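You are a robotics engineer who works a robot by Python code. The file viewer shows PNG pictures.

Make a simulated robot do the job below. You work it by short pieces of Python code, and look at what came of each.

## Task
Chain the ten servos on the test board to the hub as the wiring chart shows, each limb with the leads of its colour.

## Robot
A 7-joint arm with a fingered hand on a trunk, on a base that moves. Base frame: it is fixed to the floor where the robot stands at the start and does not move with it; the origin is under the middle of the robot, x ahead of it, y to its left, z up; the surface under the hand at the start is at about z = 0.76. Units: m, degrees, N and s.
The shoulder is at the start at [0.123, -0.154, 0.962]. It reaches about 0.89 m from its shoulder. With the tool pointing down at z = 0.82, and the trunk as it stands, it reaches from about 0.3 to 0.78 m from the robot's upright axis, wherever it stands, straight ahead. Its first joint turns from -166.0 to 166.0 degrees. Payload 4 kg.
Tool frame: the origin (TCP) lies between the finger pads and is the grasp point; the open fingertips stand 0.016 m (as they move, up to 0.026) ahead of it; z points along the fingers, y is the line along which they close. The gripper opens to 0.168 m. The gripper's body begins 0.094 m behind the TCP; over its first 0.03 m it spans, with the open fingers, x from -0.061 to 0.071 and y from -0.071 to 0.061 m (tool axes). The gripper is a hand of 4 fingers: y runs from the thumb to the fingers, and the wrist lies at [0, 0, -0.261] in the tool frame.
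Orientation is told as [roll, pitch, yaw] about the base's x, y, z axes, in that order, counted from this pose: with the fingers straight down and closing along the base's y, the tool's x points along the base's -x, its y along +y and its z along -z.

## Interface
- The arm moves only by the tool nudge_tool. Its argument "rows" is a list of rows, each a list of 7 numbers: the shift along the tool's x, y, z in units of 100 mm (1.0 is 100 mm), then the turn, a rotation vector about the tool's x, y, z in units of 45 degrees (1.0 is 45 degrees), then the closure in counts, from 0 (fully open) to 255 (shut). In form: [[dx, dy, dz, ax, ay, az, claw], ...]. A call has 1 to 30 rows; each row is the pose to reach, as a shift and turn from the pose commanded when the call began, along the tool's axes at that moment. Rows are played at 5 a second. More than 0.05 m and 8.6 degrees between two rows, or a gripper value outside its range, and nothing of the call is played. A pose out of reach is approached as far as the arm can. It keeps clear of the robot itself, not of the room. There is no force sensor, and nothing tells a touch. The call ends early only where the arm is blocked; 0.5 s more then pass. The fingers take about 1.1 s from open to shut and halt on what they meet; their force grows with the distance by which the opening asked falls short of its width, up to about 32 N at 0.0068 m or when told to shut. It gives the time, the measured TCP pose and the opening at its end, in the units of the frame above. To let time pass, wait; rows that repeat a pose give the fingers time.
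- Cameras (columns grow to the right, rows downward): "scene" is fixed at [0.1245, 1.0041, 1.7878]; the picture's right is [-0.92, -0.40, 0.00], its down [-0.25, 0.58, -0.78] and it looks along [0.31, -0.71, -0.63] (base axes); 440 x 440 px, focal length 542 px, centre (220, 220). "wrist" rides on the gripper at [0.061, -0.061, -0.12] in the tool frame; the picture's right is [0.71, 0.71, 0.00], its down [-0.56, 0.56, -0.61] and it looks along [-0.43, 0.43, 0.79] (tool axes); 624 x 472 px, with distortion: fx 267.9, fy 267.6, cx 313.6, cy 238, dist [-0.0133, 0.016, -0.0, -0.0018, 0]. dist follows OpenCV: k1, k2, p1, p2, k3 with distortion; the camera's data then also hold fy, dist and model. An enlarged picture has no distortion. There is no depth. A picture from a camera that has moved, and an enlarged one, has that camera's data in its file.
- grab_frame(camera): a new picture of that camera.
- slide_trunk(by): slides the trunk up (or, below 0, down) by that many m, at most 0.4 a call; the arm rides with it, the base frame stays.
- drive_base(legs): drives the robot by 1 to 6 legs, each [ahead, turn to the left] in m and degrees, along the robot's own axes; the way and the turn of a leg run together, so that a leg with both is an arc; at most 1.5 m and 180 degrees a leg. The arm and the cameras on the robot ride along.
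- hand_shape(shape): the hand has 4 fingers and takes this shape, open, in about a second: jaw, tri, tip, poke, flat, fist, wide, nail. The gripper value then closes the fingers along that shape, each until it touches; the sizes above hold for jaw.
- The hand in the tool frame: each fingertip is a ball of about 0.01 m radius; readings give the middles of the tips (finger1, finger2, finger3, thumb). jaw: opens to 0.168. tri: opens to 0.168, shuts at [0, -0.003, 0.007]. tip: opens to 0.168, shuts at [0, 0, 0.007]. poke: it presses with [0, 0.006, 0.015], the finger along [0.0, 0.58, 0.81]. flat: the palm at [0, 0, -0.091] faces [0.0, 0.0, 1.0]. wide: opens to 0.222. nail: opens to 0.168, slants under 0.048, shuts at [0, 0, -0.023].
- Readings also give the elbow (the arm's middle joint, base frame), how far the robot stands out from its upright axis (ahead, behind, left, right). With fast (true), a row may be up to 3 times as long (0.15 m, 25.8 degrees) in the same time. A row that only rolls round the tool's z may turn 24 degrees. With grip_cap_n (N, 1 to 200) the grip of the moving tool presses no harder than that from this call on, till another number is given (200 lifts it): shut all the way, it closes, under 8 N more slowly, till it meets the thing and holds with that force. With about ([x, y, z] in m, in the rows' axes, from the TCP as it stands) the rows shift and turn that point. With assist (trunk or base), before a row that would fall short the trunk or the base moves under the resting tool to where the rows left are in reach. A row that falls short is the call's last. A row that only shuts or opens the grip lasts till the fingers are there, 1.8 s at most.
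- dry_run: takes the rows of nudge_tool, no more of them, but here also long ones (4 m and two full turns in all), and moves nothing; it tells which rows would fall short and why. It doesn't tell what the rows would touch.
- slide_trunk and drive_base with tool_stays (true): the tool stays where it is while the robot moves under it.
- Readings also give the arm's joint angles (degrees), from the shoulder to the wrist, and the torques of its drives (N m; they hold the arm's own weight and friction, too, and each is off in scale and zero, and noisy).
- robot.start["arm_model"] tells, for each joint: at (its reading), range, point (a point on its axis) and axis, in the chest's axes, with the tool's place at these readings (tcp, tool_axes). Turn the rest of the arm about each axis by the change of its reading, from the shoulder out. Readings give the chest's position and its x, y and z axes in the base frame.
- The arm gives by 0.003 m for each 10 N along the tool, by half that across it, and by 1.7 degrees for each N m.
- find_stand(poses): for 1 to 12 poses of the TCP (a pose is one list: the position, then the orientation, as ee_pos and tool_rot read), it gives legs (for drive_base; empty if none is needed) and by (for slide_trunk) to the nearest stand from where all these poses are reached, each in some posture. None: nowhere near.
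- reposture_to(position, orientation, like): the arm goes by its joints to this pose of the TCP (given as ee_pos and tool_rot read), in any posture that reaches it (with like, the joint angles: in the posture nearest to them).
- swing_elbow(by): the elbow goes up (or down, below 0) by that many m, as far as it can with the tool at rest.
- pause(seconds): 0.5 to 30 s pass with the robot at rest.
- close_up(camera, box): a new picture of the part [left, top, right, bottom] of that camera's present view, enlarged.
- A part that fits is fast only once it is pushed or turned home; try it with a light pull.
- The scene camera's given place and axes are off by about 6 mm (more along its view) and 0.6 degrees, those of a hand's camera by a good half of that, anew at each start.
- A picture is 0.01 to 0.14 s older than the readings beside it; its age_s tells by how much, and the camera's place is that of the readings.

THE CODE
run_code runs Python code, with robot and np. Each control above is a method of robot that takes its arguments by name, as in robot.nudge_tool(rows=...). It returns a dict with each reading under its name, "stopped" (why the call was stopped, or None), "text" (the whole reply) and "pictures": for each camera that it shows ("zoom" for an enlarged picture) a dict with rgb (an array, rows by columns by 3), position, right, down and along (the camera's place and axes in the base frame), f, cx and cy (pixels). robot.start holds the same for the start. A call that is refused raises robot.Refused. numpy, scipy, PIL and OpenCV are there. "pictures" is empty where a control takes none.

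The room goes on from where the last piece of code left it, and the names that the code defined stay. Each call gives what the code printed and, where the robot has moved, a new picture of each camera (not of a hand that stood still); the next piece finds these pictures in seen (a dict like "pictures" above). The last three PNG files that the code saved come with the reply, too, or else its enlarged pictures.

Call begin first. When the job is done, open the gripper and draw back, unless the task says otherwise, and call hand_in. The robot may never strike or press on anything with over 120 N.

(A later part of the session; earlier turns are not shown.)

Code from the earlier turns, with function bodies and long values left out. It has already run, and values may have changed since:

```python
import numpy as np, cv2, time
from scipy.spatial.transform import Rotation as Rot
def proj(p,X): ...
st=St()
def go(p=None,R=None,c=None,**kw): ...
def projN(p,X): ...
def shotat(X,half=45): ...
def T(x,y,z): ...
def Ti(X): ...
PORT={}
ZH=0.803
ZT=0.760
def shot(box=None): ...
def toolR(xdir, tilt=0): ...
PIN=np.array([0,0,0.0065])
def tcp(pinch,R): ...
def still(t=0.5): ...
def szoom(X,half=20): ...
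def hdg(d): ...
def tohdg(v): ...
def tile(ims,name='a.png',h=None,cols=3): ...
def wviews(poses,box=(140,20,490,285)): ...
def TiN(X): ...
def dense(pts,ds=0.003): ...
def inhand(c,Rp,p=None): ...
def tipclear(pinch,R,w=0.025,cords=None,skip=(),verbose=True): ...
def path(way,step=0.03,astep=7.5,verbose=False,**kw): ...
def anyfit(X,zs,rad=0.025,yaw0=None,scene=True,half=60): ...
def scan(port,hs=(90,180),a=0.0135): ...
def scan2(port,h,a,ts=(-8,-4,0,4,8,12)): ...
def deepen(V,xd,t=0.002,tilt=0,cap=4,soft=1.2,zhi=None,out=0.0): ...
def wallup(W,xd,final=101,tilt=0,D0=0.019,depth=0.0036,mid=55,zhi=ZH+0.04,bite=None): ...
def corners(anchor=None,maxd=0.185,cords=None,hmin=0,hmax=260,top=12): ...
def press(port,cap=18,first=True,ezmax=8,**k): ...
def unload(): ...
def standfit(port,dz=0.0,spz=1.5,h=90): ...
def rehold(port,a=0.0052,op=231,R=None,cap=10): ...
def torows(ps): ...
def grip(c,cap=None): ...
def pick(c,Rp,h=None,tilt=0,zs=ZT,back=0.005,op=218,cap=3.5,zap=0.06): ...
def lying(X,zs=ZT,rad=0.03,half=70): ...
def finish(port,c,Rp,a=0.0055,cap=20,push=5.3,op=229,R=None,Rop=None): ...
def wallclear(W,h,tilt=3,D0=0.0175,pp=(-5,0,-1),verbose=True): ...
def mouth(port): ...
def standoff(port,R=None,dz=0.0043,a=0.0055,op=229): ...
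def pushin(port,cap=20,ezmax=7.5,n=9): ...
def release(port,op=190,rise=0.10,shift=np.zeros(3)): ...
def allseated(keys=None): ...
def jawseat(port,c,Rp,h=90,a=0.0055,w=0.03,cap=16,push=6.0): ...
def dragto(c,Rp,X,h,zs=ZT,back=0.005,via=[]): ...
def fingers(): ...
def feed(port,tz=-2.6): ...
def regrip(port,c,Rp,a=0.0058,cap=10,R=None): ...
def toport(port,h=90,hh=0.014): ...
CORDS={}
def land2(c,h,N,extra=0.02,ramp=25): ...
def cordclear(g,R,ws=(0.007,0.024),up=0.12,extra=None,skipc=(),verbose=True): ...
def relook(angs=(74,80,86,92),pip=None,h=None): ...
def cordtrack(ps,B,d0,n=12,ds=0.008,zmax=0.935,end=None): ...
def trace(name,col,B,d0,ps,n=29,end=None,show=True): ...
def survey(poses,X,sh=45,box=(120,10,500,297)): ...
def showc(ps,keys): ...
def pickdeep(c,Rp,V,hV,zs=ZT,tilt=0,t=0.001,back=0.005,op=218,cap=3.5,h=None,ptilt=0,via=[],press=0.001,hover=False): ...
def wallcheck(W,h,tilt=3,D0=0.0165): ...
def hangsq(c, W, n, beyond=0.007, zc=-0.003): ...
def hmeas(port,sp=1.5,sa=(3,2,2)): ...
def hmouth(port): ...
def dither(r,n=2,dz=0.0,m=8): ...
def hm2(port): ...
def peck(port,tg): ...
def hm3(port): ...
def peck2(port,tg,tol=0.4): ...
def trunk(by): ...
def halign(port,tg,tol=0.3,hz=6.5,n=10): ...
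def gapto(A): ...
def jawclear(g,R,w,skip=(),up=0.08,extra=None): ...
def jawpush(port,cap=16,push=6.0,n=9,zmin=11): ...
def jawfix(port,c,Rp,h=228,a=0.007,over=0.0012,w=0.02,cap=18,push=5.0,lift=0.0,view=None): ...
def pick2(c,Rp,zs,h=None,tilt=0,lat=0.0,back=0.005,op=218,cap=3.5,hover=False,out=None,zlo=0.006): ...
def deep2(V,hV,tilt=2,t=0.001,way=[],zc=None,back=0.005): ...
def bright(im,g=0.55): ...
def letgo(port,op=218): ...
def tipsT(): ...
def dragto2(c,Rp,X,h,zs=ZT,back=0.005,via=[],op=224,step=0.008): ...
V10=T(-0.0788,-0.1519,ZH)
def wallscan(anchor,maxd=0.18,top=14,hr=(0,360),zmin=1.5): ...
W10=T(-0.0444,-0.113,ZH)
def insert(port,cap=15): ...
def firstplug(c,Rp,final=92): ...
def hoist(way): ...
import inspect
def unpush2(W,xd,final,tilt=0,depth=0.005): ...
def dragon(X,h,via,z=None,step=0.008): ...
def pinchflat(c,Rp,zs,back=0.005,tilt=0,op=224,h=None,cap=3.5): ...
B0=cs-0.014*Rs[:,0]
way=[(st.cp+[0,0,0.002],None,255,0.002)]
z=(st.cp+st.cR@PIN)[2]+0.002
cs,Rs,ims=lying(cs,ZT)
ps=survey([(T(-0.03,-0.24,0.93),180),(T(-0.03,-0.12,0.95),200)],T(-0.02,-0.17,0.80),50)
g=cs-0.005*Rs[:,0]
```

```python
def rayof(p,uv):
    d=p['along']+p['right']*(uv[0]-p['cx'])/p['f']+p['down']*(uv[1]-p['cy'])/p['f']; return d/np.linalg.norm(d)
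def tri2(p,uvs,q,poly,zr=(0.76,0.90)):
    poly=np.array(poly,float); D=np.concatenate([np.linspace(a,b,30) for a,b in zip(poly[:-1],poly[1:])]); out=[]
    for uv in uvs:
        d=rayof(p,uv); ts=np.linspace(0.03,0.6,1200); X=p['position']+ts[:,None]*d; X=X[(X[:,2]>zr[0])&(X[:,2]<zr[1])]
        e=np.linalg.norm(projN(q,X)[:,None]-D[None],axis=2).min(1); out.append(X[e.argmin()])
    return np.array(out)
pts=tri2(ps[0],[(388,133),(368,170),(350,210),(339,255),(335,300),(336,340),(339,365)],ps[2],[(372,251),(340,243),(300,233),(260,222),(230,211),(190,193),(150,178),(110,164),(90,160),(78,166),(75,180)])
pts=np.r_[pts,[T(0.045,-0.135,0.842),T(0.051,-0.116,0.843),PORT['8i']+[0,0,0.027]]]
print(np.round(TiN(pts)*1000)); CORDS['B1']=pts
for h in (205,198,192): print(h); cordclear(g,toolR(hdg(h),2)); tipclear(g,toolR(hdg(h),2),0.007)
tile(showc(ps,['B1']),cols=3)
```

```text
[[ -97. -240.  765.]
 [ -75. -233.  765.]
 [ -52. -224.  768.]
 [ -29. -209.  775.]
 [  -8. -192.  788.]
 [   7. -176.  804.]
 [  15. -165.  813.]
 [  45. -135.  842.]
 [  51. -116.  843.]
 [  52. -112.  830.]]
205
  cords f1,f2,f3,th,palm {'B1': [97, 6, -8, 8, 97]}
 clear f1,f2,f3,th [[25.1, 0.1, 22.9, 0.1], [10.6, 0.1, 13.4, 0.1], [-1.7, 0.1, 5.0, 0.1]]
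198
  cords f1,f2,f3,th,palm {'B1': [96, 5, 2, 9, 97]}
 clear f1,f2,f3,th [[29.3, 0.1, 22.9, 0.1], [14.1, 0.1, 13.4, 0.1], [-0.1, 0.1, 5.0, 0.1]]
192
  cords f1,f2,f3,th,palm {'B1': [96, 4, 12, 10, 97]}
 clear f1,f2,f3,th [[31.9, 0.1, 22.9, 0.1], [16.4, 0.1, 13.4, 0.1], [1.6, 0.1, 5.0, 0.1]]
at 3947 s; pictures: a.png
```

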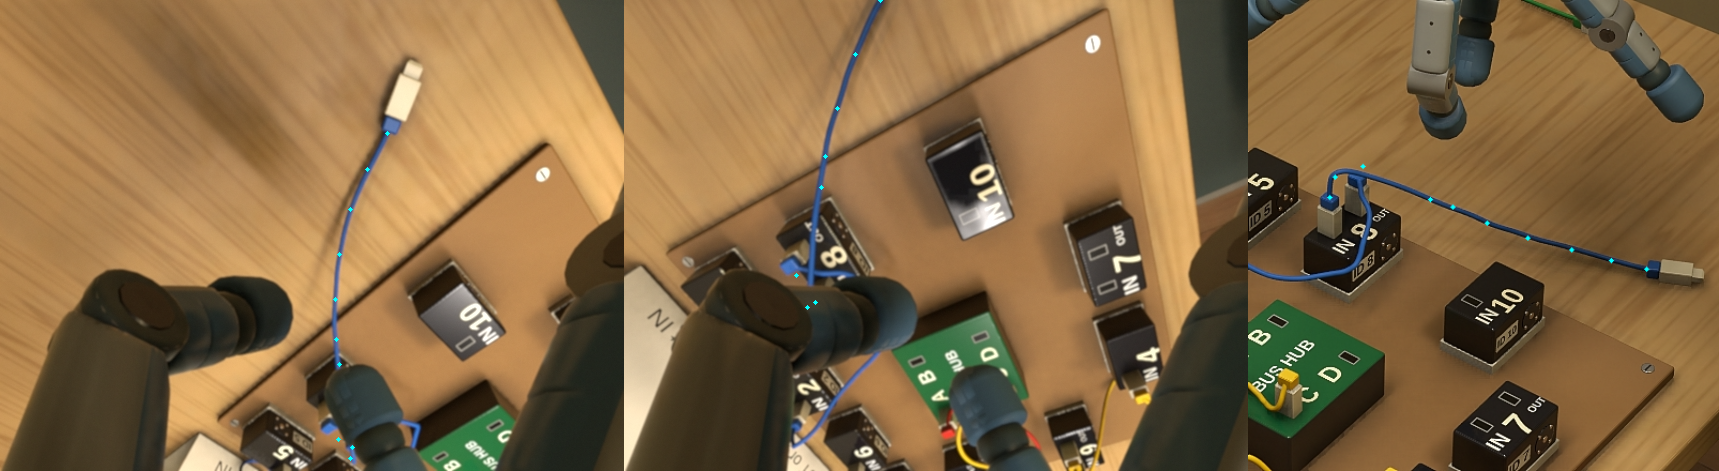

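```python
A8=PORT['8i']+[0,0,0.027]
cc=np.concatenate([dense(v) for k,v in CORDS.items() if k!='B1'])
o=corners(A8,0.19,cc,hmin=30,hmax=275)
del CORDS['B1']
o=wallscan(A8,0.19,top=10)
print(CORDS.keys()); print(np.round(TiN(CORDS['B2'][::3])*1000))
```

```text
corner (0.1411, 0.0152, 135, 'in', 0, np.float64(4.7), np.float64(-7.7), np.float64(0.2), np.float64(0.157))
 corner (0.1411, -0.0688, 135, 'in', 0, np.float64(4.7), np.float64(27.3), np.float64(0.2), np.float64(0.103))
 corner (0.1411, -0.0152, 45, 'out', 0, np.float64(4.7), np.float64(26.8), np.float64(0.2), np.float64(0.134))
 corner (0.1411, -0.0152, 225, 'in', 0, np.float64(4.7), np.float64(26.8), np.float64(0.2), np.float64(0.134))
 corner (0.1067, -0.1519, 225, 'out', 0, np.float64(27.1), np.float64(11.5), np.float64(0.2), np.float64(0.073))
 corner (0.1067, -0.1519, 45, 'in', 0, np.float64(27.1), np.float64(11.5), np.float64(0.2), np.float64(0.073))
 corner (0.1411, -0.1519, 135, 'in', 0, np.float64(9.0), np.float64(26.2), np.float64(0.2), np.float64(0.102))
 corner (0.1411, -0.0983, 45, 'out', 0, np.float64(4.7), np.float64(27.3), np.float64(0.2), np.float64(0.094))
 corner (0.1411, -0.0983, 225, 'in', 0, np.float64(4.7), np.float64(27.3), np.float64(0.2), np.float64(0.094))
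 corner (0.0267, -0.1519, 225, 'out', 0, np.float64(8.6), np.float64(24.4), np.float64(0.2), np.float64(0.055))
 corner (0.0267, -0.1519, 45, 'in', 0, np.float64(8.6), np.float64(24.4), np.float64(0.2), np.float64(0.055))
 corner (0.0611, -0.1519, 135, 'in', 0, np.float64(26.3), np.float64(7.4), np.float64(0.2), np.float64(0.049))
(8.0, [-0.0718, -0.1519], 90, 2, 5.8, 25)
(np.float64(6.1), [-0.0582, -0.0983], 282, 2, 3.5, 12)
(np.float64(5.9), [-0.0444, -0.1449], 168, 2, 3.7, 9)
(np.float64(4.2), [-0.0788, -0.1449], -6, -4, 1.5, 18)
(np.float64(2.4), [0.1067, -0.1449], 6, 2, 2.7, 1)
(np.float64(0.8), [0.0473, -0.1519], 78, -4, 2.0, 2)
(np.float64(-0.5), [0.1067, -0.0618], 0, 2, 3.5, -10)
(np.float64(-0.9), [0.1067, 0.0618], 0, 2, 3.5, -11)
(np.float64(-2.2), [-0.1093, -0.0486], 168, 2, 3.6, -11)
dict_keys(['R2', 'R1', 'B3', 'B2', 'Y1'])
[[ 132.  -28.  830.]
 [ 121.  -36.  846.]
 [ 102.  -33.  843.]
 [  85.  -38.  828.]
 [  64.  -44.  817.]
 [  43.  -53.  812.]
 [  24.  -68.  814.]
 [  12.  -87.  817.]
 [  22. -109.  820.]
 [  37. -125.  827.]]
at 3947 s; pictures: none, as the robot has not moved
```

```python
V10b=T(-0.0444,-0.1519,ZH)
for t in (0,-3,-5): tipclear(V10b+[0,0,0.002],toolR(hdg(135),t),0.009)
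go(T(-0.10,-0.24,0.92),toolR(hdg(196),1),218,step=0.02)
g,R=pinchflat(cs,Rs,ZT,back=0.005,tilt=1,op=222,h=196)
go(st.cp+[0,0,0.004]+0.003*hdg(16),step=0.002); still(); print(st.w)
st.d=dict(pip=np.array([-5.,0,6.5]),ang=0)
tile([shotat(cs,40)['rgb'],szoom(T(-0.04,-0.2,0.79),40)['rgb']])
```

```text
clear f1,f2,f3,th [[10.3, 0.2, 53.3, 0.2], [2.5, 0.2, 44.3, 0.2], [4.7, 0.2, 36.3, 0.2]]
 clear f1,f2,f3,th [[16.7, 0.2, 46.8, 0.2], [8.0, 0.2, 38.5, 0.2], [6.8, 0.2, 31.2, 0.2]]
 clear f1,f2,f3,th [[20.9, 0.2, 42.5, 0.2], [11.7, 0.2, 34.7, 0.2], [8.9, 0.2, 27.8, 0.2]]
pinch err [1.2 0.9 1.5] w 0.0079 [[13.9, 6.5], [-13.9, 6.8]]
0.0083
at 3959 s; pictures: scene, wrist, a.png
```

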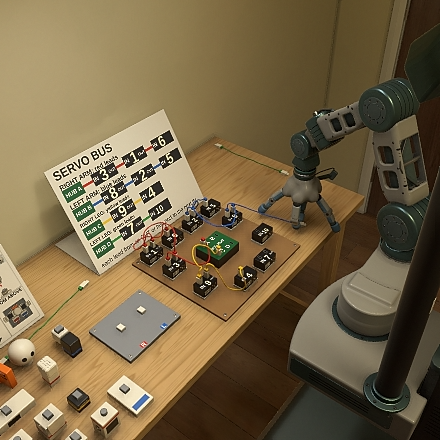

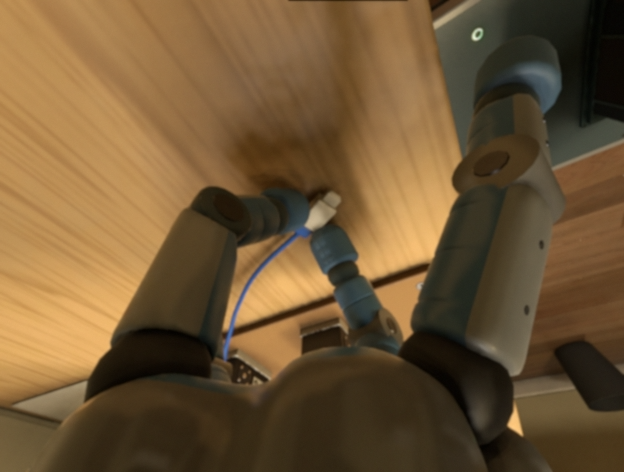

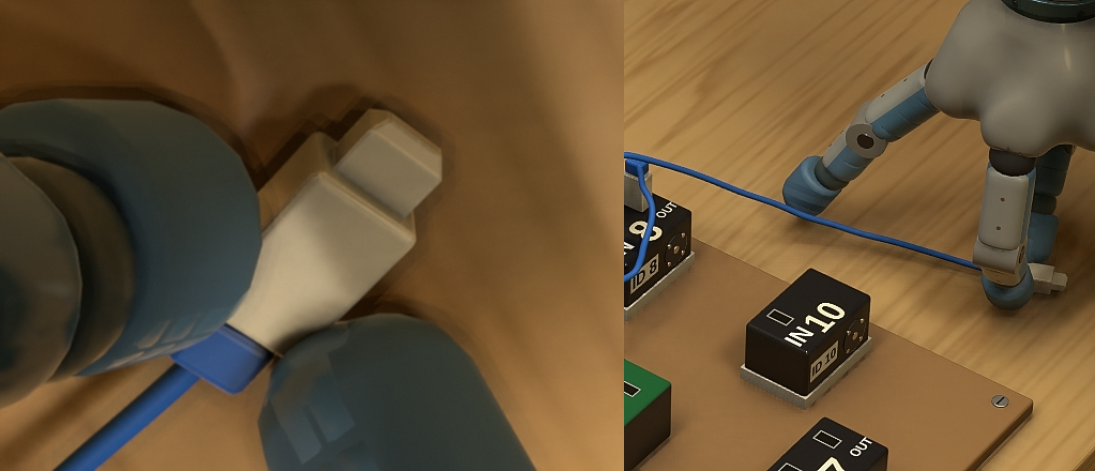

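```python
R2=toolR(hdg(135),-2)
path([(T(-0.098,-0.235,0.80),toolR(hdg(185),0),255,0.006),(T(-0.08,-0.205,0.83),toolR(hdg(160),-2),255,0.008),(tcp(V10b+[0,0,0.026],R2),R2,255,0.008)],astep=4); still(); print(st.w)
tile([shotat(V10b+[0,0,0.02],60)['rgb'],szoom(T(-0.0,-0.17,0.81),40)['rgb']])
```

```text
0.0083
at 3964 s; pictures: scene, wrist, a.png
```

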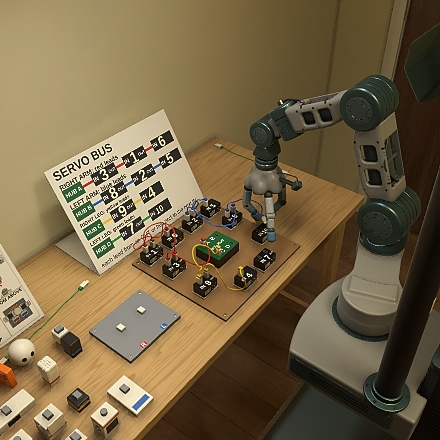

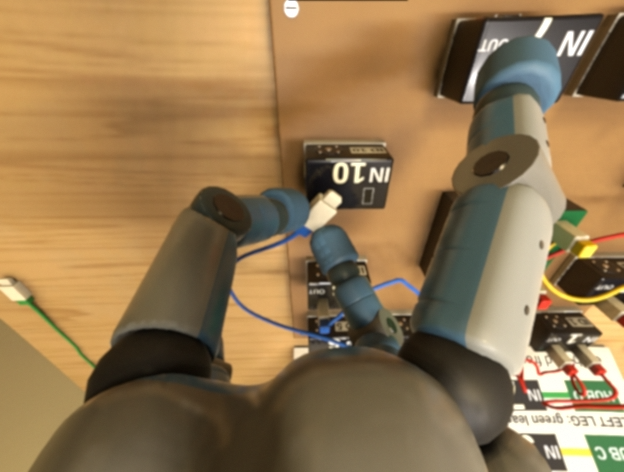

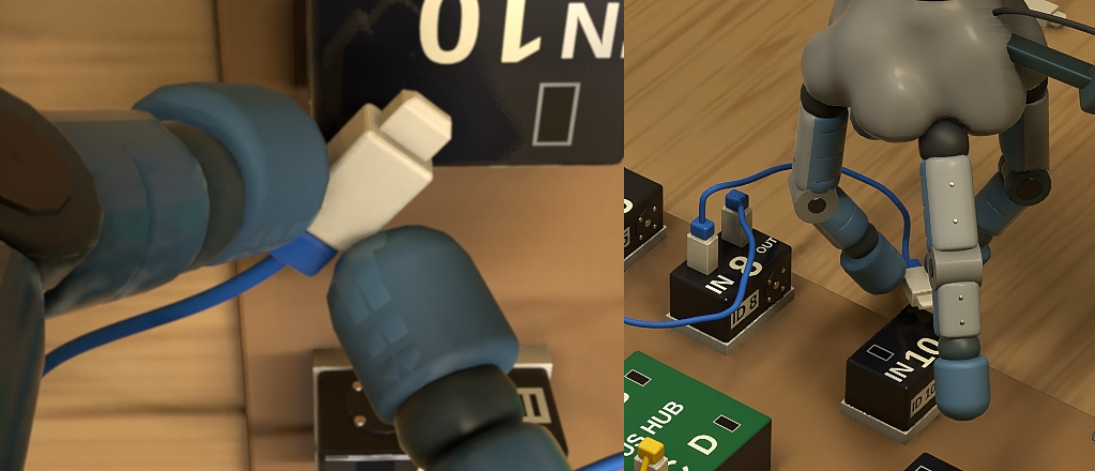

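```python
ims=deep2(V10b,135,tilt=-2,zc=st.cp[2])
tile(ims+[shot()['rgb'],szoom(T(-0.0,-0.19,0.81),40)['rgb']],cols=2)
```

```text
deepen err [ 0.4  1.1 -1.6] 0.0083 0.0073
fit 1.74 0.85 {'pip': array([-8.3,  0.3, -1.3]), 'ang': -0.3, 'skew': array([ 0.5, -0.2]), 'down': -2.2} w 0.0069
at 3971 s; pictures: scene, wrist, a.png
```

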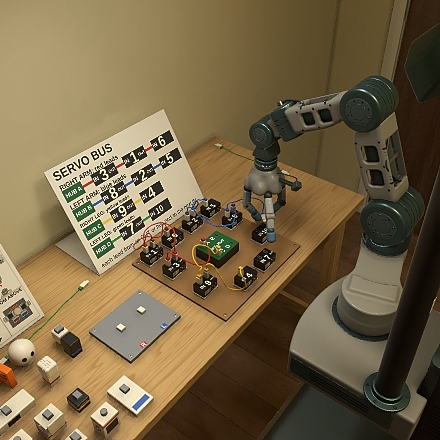

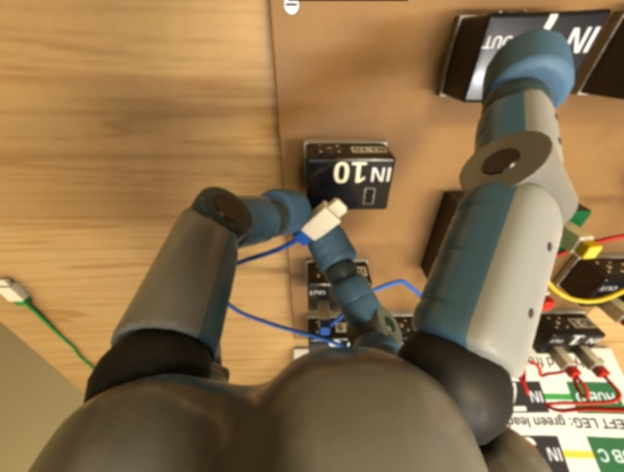

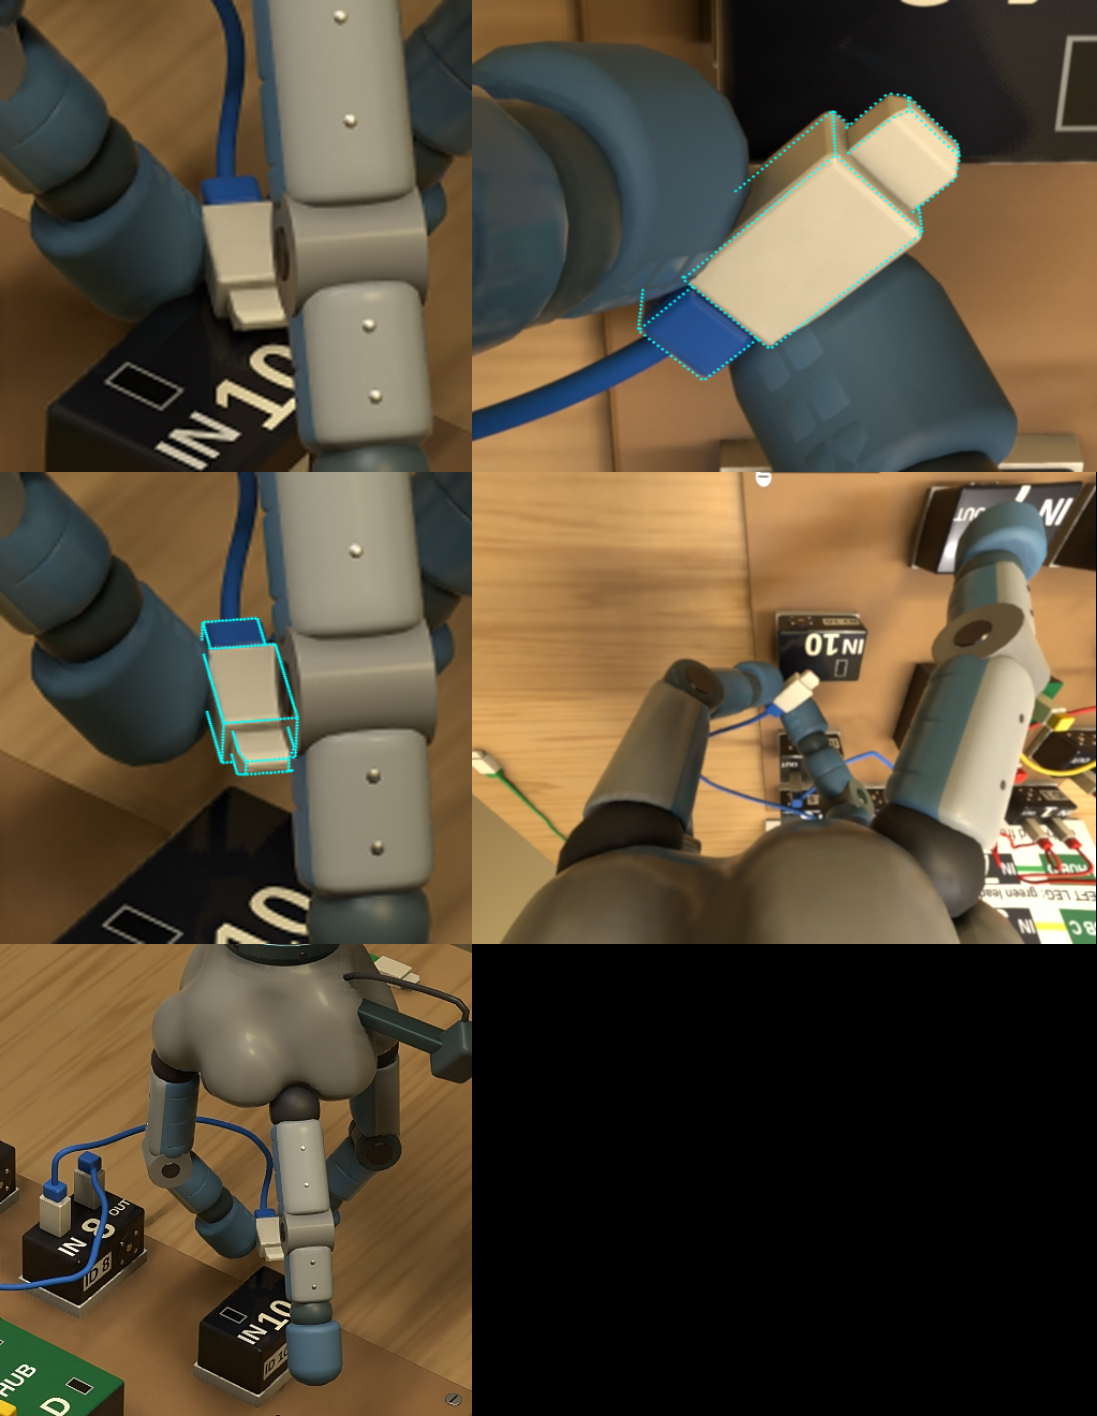

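```python
gB=PORT['B']+[0,0,0.015]
own=np.array([PORT['8i']+[0,0,0.027],T(0.051,-0.116,0.843),T(0.04,-0.135,0.842),T(0.015,-0.145,0.835),T(-0.01,-0.12,0.83),T(-0.01,-0.07,0.83),T(0.02,-0.035,0.83)])
for t in (0,5,10,14,18,22):
    print(t); R=toolR(hdg(90),t); cordclear(gB,R,extra=own); tipclear(gB,R,0.006)
print(np.round(TiN(CORDS['Y1'][::3])*1000).tolist()); print(np.round(TiN(CORDS['R1'][::3])*1000).tolist())
```

```text
0
  cords f1,f2,f3,th,palm {'R2': [19, 89, 157, 119, 97], 'B2': [104, 4, -6, 26, 85], 'Y1': [-3, 54, 135, 46, 102], 'own': [89, 10, -9, -1, 78]}
 clear f1,f2,f3,th [[14.1, 4.8, 12.2, 4.8], [19.2, 4.8, 8.9, 4.8], [19.2, 4.8, 6.3, 4.8]]
5
  cords f1,f2,f3,th,palm {'R2': [18, 84, 150, 119, 87], 'B2': [105, 5, -5, 26, 86], 'Y1': [-3, 54, 131, 46, 96], 'own': [90, 10, -8, -1, 79]}
 clear f1,f2,f3,th [[12.4, 4.8, 16.7, 4.8], [11.6, 4.8, 10.7, 4.8], [15.2, 4.8, 10.7, 4.8]]
10
  cords f1,f2,f3,th,palm {'R2': [17, 80, 143, 119, 77], 'B2': [107, 7, 1, 26, 86], 'Y1': [-3, 54, 127, 46, 90], 'own': [91, 10, -2, -1, 80]}
 clear f1,f2,f3,th [[1.8, 4.8, 23.8, 4.8], [7.0, 4.8, 15.5, 4.8], [12.9, 4.8, 11.9, 4.8]]
14
  cords f1,f2,f3,th,palm {'R2': [17, 75, 137, 119, 69], 'B2': [106, 8, 7, 26, 87], 'Y1': [-3, 54, 124, 44, 84], 'own': [90, 10, 5, -1, 81]}
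 clear f1,f2,f3,th [[-6.1, 4.8, 30.6, 4.8], [5.7, 4.8, 20.8, 4.8], [11.6, 4.8, 14.1, 4.8]]
18
  cords f1,f2,f3,th,palm {'R2': [17, 71, 131, 115, 61], 'B2': [104, 9, 13, 26, 88], 'Y1': [-4, 54, 120, 43, 78], 'own': [88, 10, 9, -1, 81]}
 clear f1,f2,f3,th [[-7.2, 4.8, 37.6, 4.8], [5.3, 4.8, 26.9, 4.8], [9.3, 4.8, 17.8, 4.8]]
22
  cords f1,f2,f3,th,palm {'R2': [16, 65, 125, 110, 53], 'R1': [24, 45, 110, 39, 80], 'B2': [102, 9, 20, 26, 89], 'Y1': [-5, 54, 116, 41, 73], 'own': [86, 10, 13, -1, 82]}
 clear f1,f2,f3,th [[-7.2, 4.8, 44.7, 4.8], [4.2, 4.8, 33.4, 4.8], [2.9, 4.8, 22.2, 4.8]]
[[-54.0, 139.0, 830.0], [-58.0, 130.0, 848.0], [-50.0, 110.0, 841.0], [-32.0, 97.0, 833.0], [-11.0, 86.0, 829.0], [9.0, 74.0, 829.0], [21.0, 54.0, 828.0], [16.0, 35.0, 816.0], [-3.0, 29.0, 803.0], [-23.0, 38.0, 812.0]]
[[52.0, 139.0, 830.0], [42.0, 138.0, 850.0], [19.0, 137.0, 853.0], [-3.0, 130.0, 846.0], [-20.0, 118.0, 835.0], [-32.0, 99.0, 828.0], [-32.0, 76.0, 822.0], [-19.0, 57.0, 815.0], [-3.0, 41.0, 808.0], [13.0, 26.0, 804.0]]
at 3971 s; pictures: none, as the robot has not moved
```

```python
WO=T(-0.066,-0.1519,ZH); wallcheck(WO,90,2)
go(st.cp+[0,0,0.012],step=0.006); go(np.r_[(WO-0.030*hdg(90))[:2],0.845],toolR(hdg(90),2),step=0.008,astep=4); still()
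z0=szoom(T(-0.02,-0.2,0.81),40)
wallup(WO,hdg(90),88,2,0.0165,zhi=0.834); go(st.cp+[0,0,0.02],step=0.008); still()
ims=relook(angs=(70,76,82,88),pip=(-5,0,0))
tile([bright(i,0.7) for i in ims]+[z0['rgb'],szoom(T(-0.02,-0.17,0.82),40)['rgb']],cols=2)
```

```text
wall [-0.066  -0.1519] 90 2 [ 6.5  5.8 23.9  5.8] cords 25
 wall err [ 0.1  0.4 -1.3] 0.0064
fit 0.98 {'pip': array([-3.9,  0.1, -0.3]), 'ang': 78.4, 'skew': array([3.8, 2.3]), 'down': 79.4} w 0.0072
at 3986 s; pictures: scene, wrist, a.png
```

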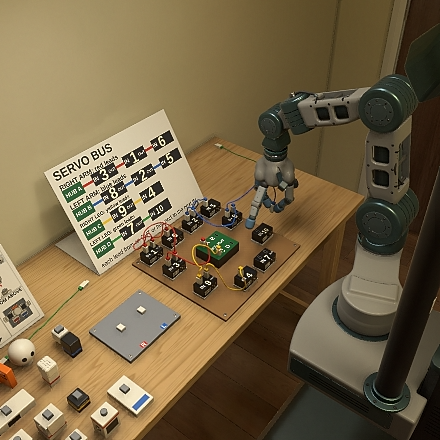

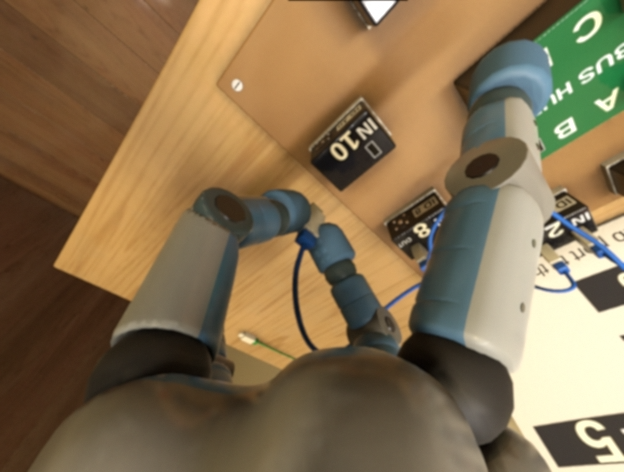

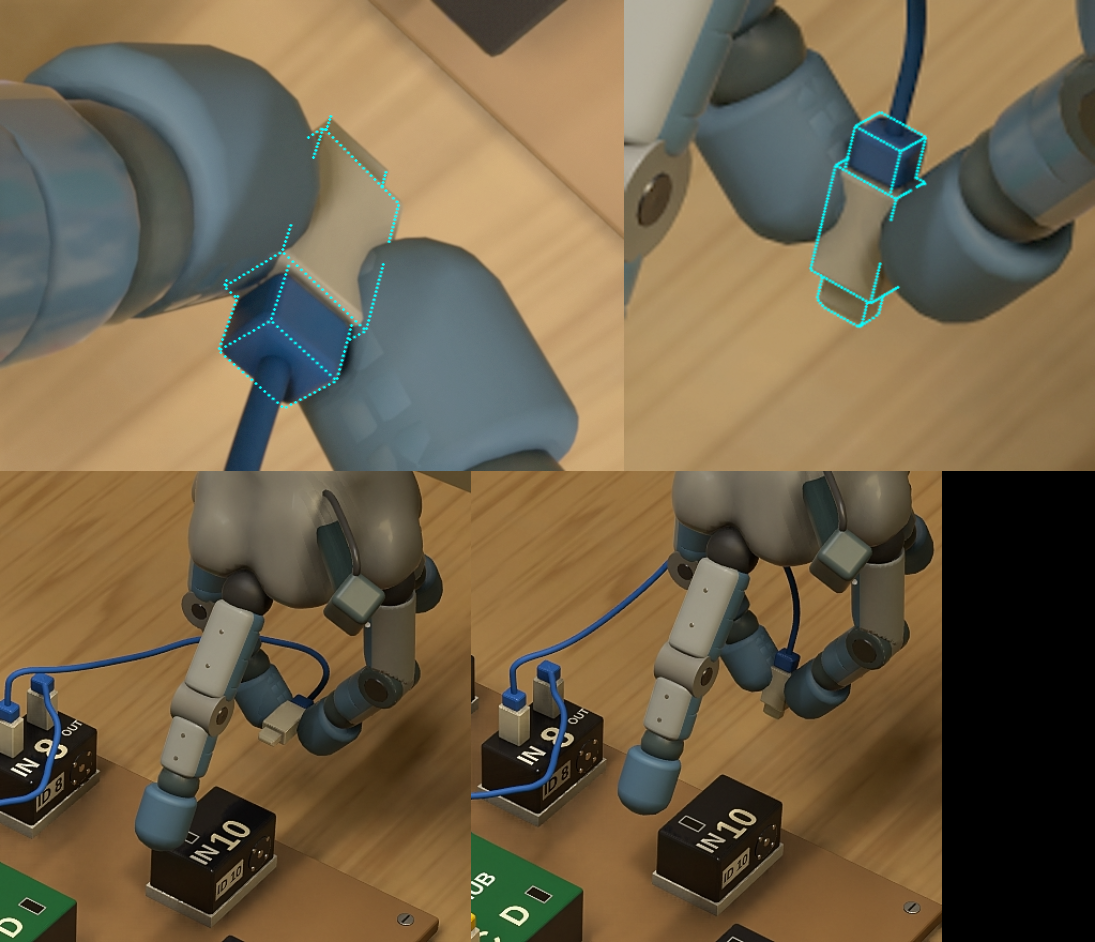

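```python
R=toolR(hdg(91),10)
path([(T(-0.055,-0.15,0.885),R,255,0.01),(T(-0.01,-0.04,0.885),R,255,0.01),(T(0.022,-0.028,0.87),R,255,0.008)],astep=4); still(); print(st.w,tipsT())
tile([shot()['rgb'],szoom(T(0.03,-0.06,0.85),45)['rgb']],cols=2)
```

```text
0.0078 [[18, 80, 851], [31, -26, 864], [23, -130, 888], [8, -27, 862]]
at 3991 s; pictures: scene, wrist, a.png
```

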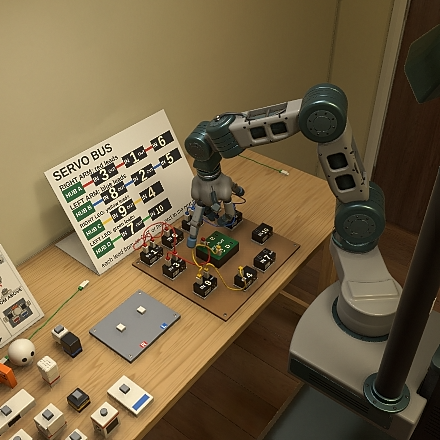

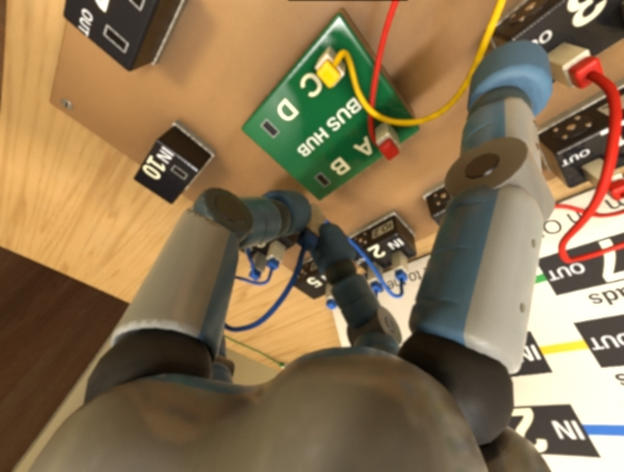

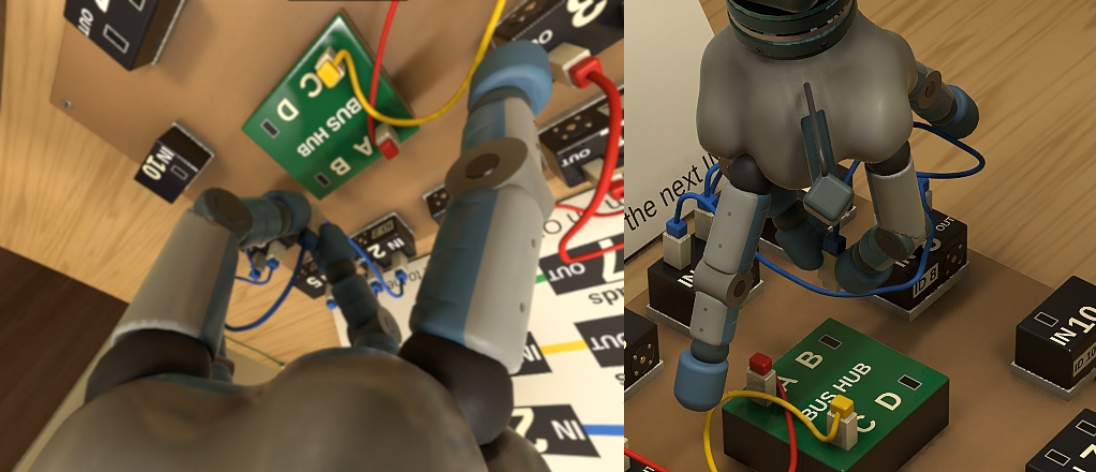

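```python
ims=relook(angs=(72,78,84))
ims=toport('B',90); print(st.w,tipsT())
tile([bright(i,0.7) for i in ims]+[shot()['rgb'],szoom(T(0.02,-0.11,0.85),25)['rgb']],cols=2)
```

```text
fit 0.7 {'pip': array([-3.4,  0.2, -0.8]), 'ang': 78.3, 'skew': array([2.4, 7.8]), 'down': 87.0} w 0.0078
  tool hdg 98.3 tilt 11.7
 clear f1,f2,f3,th [[10.3, 5.7, 22.4, 6.8], [14.5, 5.7, 11.3, 6.8], [10.7, 5.7, 3.7, 6.8]]
  tip [-0.5  2.3 12.9] lean [ 0.7 -0.1] yaw 1.7 pip [-3.6  0.  -0.7] ang 78.6 cc 0.11 err [-0.2  2.3 -1. ]
  tip [-0.6  2.4  7.4] lean [-0.3  0.7] yaw 0.7 pip [-4.1  0.1 -0.6] ang 77.9 cc 0.09 err [-0.1  2.4 -0.5]
0.0078 [[13, 79, 817], [36, -25, 832], [39, -129, 859], [14, -28, 832]]
at 3994 s; pictures: scene, wrist, a.png
```

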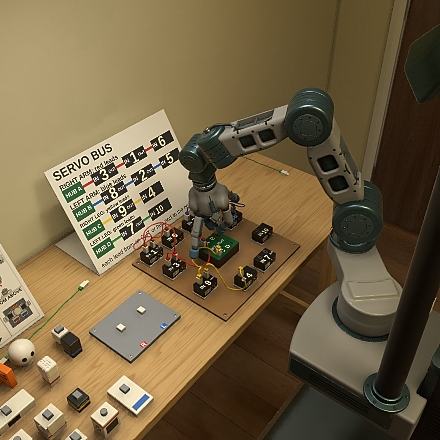

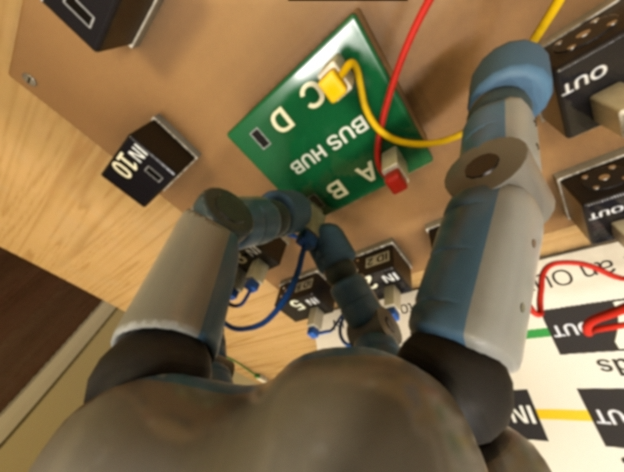

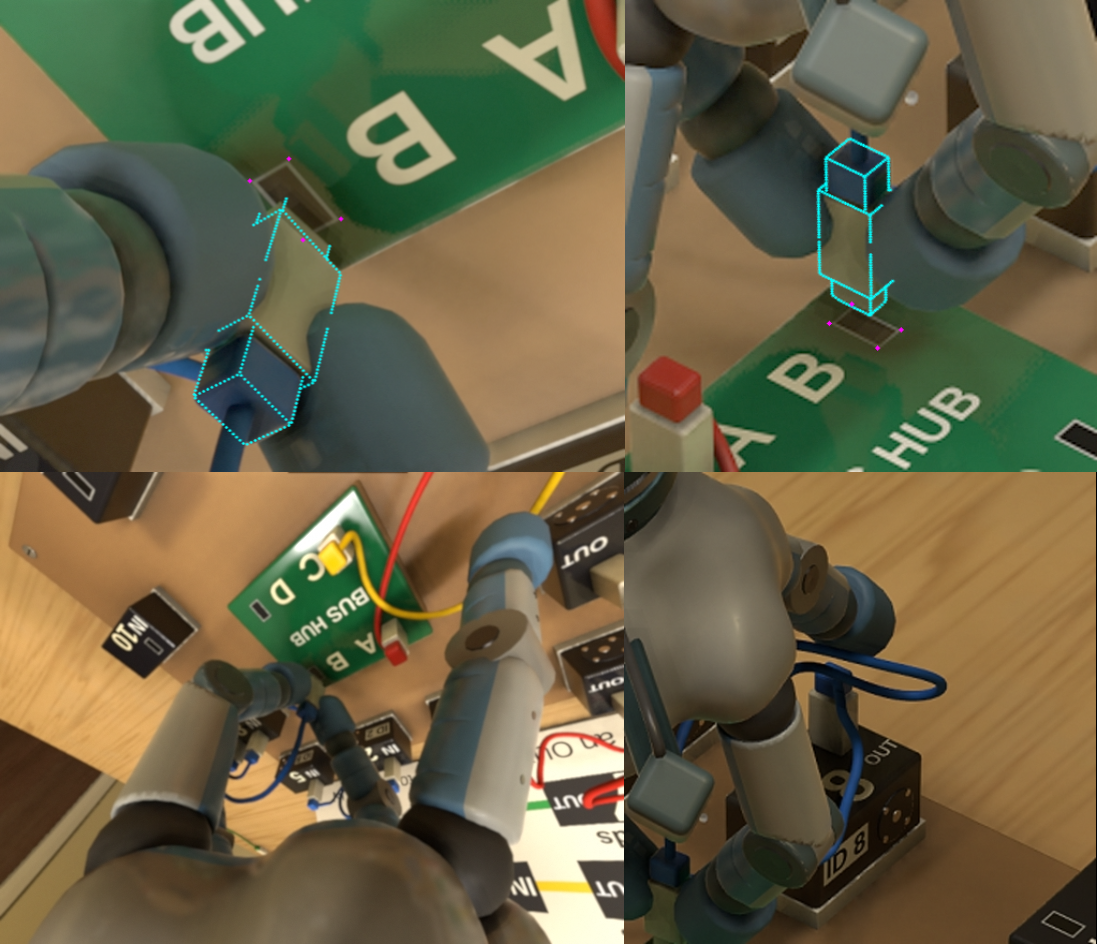

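```python
grip(255,cap=5)
ims=mouth('B')
assert np.hypot(*st.e[:2])<1.0 and np.abs(st.lean).max()<4
ims=feed('B'); print(st.w,tipsT(),'hp',((st.p+st.R@PIN)[2]-ZH)*1000)
c,Rp,ims2=standfit('B',0.0043,1.5,90)
tile([bright(i,0.7) for i in ims2]+[shot()['rgb'],szoom(T(0.02,-0.11,0.85),25)['rgb']],cols=2)
```

```text
tip [ 0.5 -0.8  4.2] lean [-1.2 -0.5] yaw 1.6 pip [-3.7  0.  -0.6] ang 78.9 cc 0.07 err [-0.8  1.2 -0.8]
  tip [0.8 0.1 1. ] lean [-1.4 -0.9] yaw 3.1 pip [-3.6 -0.1 -0.8] ang 79.4 cc 0.03 err [ 1.   1.2 -0.8]
  tip [-0.4  0.2  1.3] lean [-0.8 -1.2] yaw 3.6 pip [-3.9  0.1 -0.6] ang 79.7 cc 0.01 err [-0.4  2.8  0.5]
  feed [(-1.1, -0.5), (-2.9, -0.9)] w 0.0065
  tip [-0.3 -0.2 -1.6] lean [-0.7 -1.7] yaw 4.6 pip [-3.3  0.1 -0.4] ang 80.1 cc -0.04 err [ 0.5  3.5 -0.9]
0.0065 [[14, 74, 805], [37, -26, 821], [39, -126, 845], [15, -28, 823]] hp 18.43756135429697
  stand tip [ 0.4 -0.  -2.2] rot [-1.7  0.   0.3] fit 1.05 -0.13
at 4001 s; pictures: scene, wrist, a.png
```

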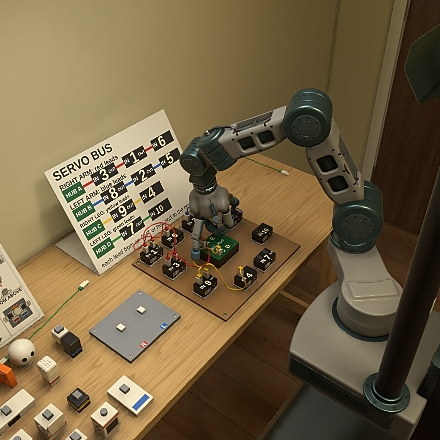

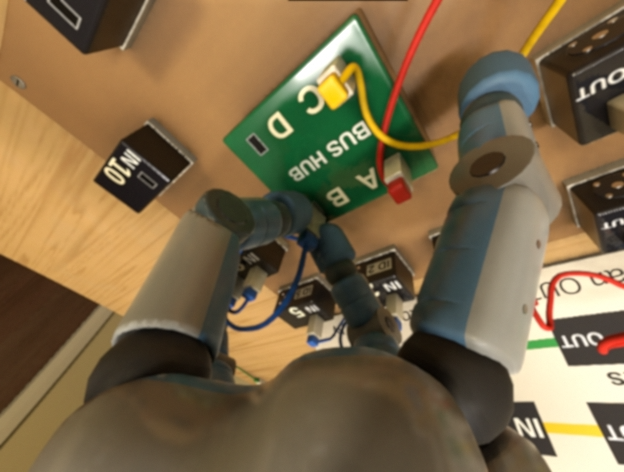

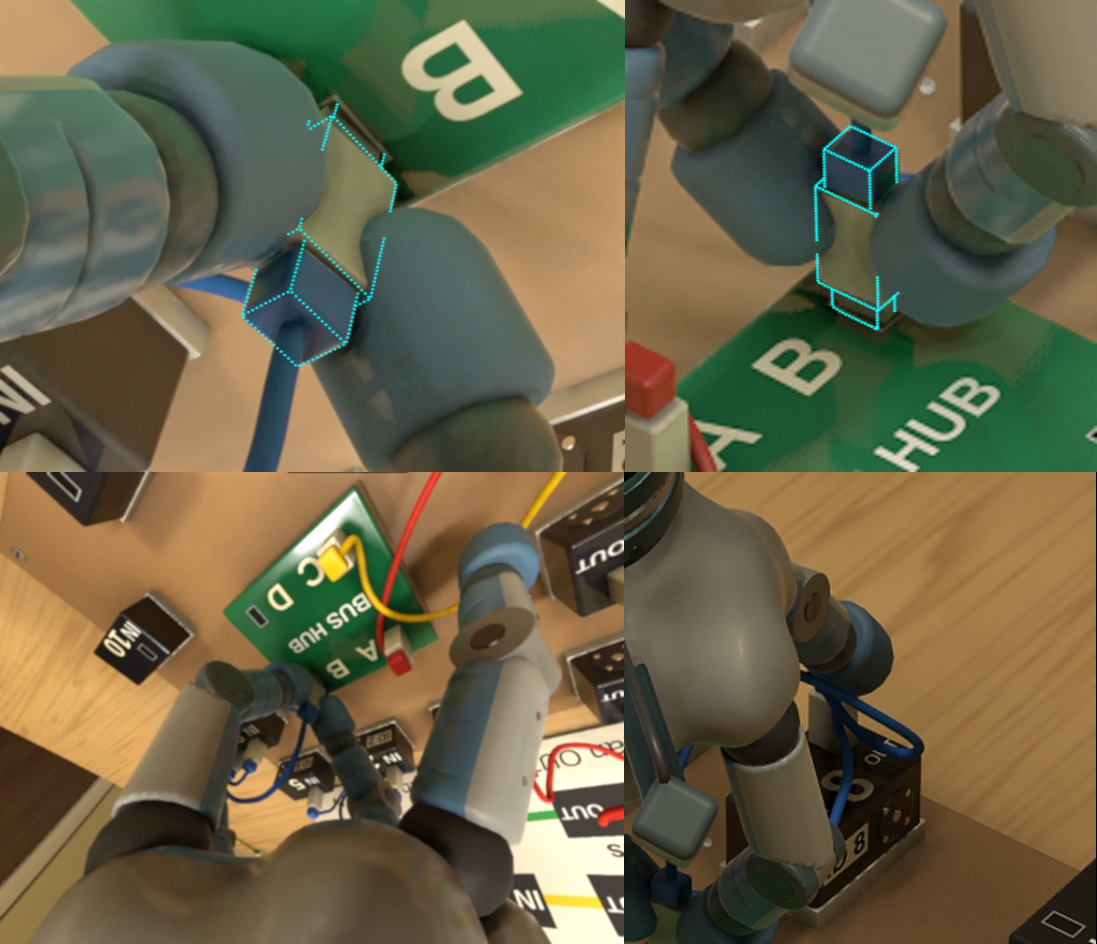

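```python
g=st.cp+st.cR@PIN; R=Rot.from_rotvec([0,0,np.radians(-4)]).as_matrix()@st.cR; go(tcp(g,R),R,astep=2); still(); grip(255,cap=8); still(0.4)
print(tohdg(st.R[:,0]),tipsT()); st.dz=0.0047
c,Rp,ims=pushin('B',cap=15); print(inhand(c,Rp),tipsT())
tile([bright(i,0.7) for i in ims]+[shot()['rgb'],szoom(T(0.02,-0.11,0.85),25)['rgb']],cols=2)
```

```text
Traceback (most recent call last):
  File "code497", line 1, in <module>
    g=st.cp+st.cR@PIN; R=Rot.from_rotvec([0,0,np.radians(-4)]).as_matrix()@st.cR; go(tcp(g,R),R,astep=2); still(); grip(255,cap=8); still(0.4)
                                                                                                                                    ~~~~~^^^^^
  File "code24", line 12, in still
    def still(t=0.5): upd(robot.pause(seconds=t))
                          ~~~~~~~~~~~^^^^^^^^^^^
Refused: 0.4 is not a number from 0.5 to 30
at 4003 s; pictures: scene, wrist
```

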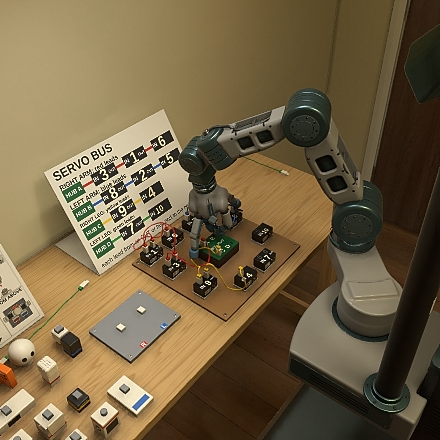

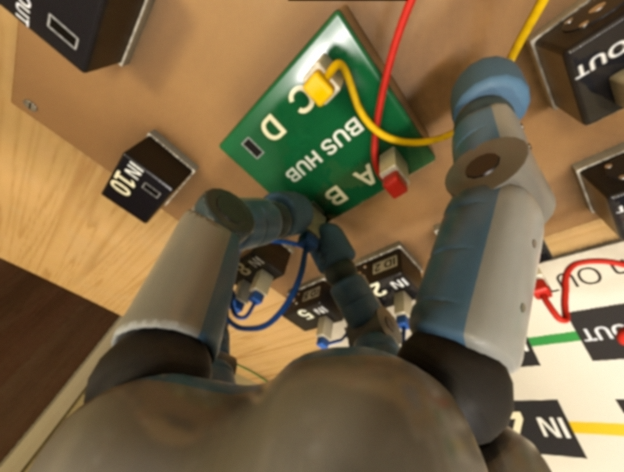

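```python
still(); print(tohdg(st.R[:,0]),tipsT()); st.dz=0.0047
c,Rp,ims=pushin('B',cap=15); print(inhand(c,Rp),tipsT())
tile([bright(i,0.7) for i in ims]+[shot()['rgb'],szoom(T(0.02,-0.11,0.85),25)['rgb']],cols=2)
```

```text
92.80975192671183 [[21, 70, 805], [37, -26, 821], [31, -124, 842], [15, -28, 823]]
  ez 0.8 hp 18.3 tip [-0.1 -0.4 -2.7] lean [-3.1 -0.9] yaw -1.2 w 0.007
  ez 1.2 hp 16.9 tip [-0.2 -0.6 -3. ] lean [-2.2 -1.2] yaw 0.8 w 0.007
  ez 1.7 hp 15.6 tip [ 0.2 -0.3 -2.8] lean [-1.7 -2.6] yaw 1.2 w 0.007
  ez 2.4 hp 14.5 tip [ 0.   0.1 -3.8] lean [-2.4 -0.1] yaw 1.0 w 0.0071
  ez 1.4 hp 11.7 tip [-0.   0.  -6.5] lean [-1.5 -1.7] yaw 1.7 w 0.007
  ez 3.5 hp 12.0 tip [ 0.  -0.1 -7.1] lean [-0.3 -1.5] yaw 1.3 w 0.0071
  ez 5.4 hp 12.1 tip [-0.1 -0.2 -7.3] lean [-0.2 -1.5] yaw 0.7 w 0.0072
{'pip': array([-2.4,  0.3, -0.6]), 'ang': 80.1, 'skew': array([2.3, 1.5]), 'down': 88.5} [[21, 70, 799], [36, -27, 816], [30, -124, 835], [16, -29, 817]]
at 4013 s; pictures: scene, wrist, a.png
```

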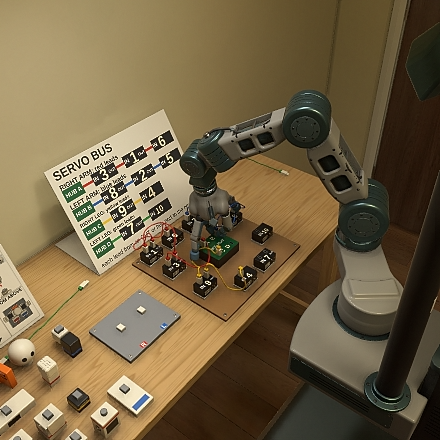

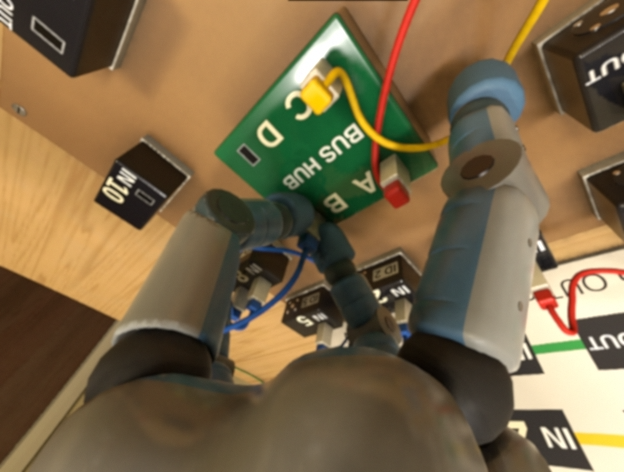

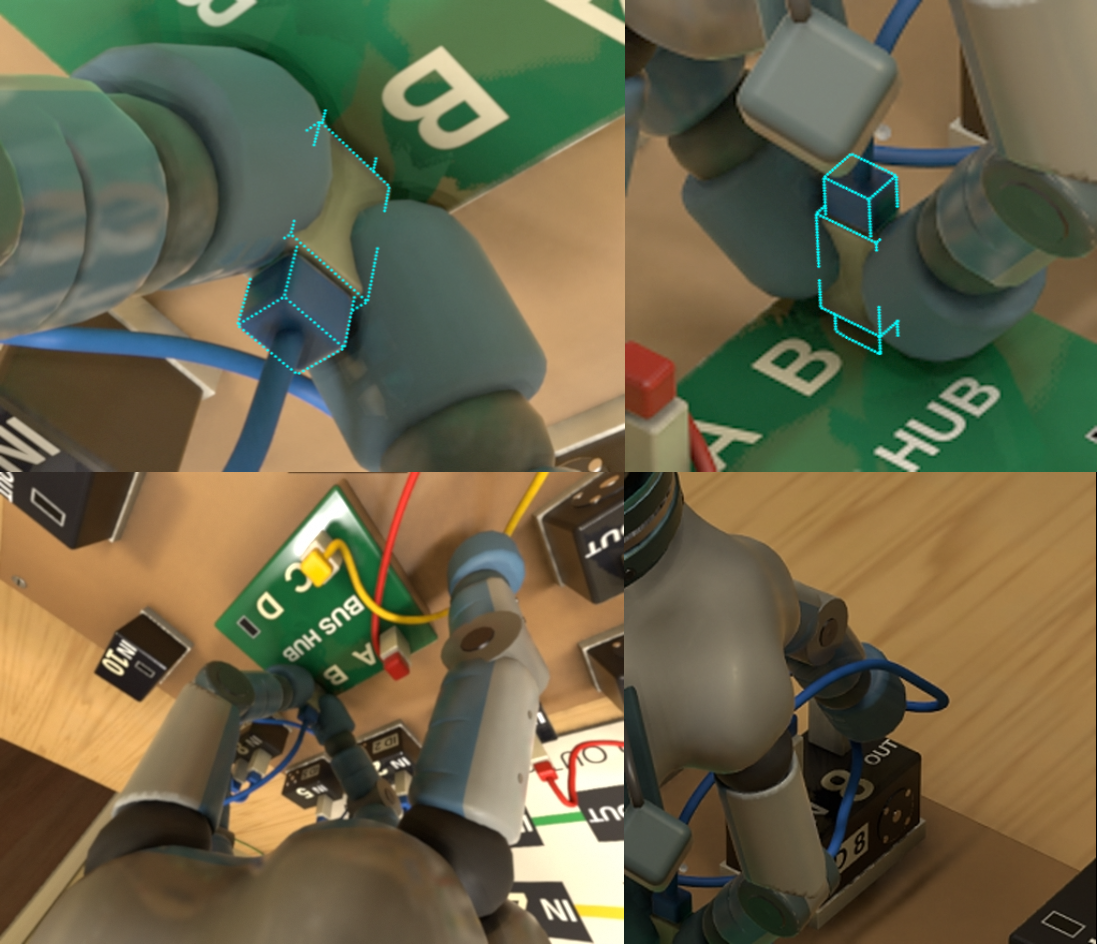

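```python
unload()
z=szoom(T(0.025,-0.13,0.84),14)
cand=[T(0.03,-0.124,0.835),PORT['8o']+[0,0,0.027],PORT['8i']+[0,0,0.027],T(0.03,-0.147,0.855)]
print([np.round(proj(z,x)) for x in cand])
tile([bright(z['rgb'],0.75),bright(shot([170,215,330,336])['rgb'],0.7)],cols=2)
```

```text
[array([177., 255.]), array([129., 192.]), array([ 38., 265.]), array([255., 104.])]
at 4015 s; pictures: scene, wrist, a.png
```

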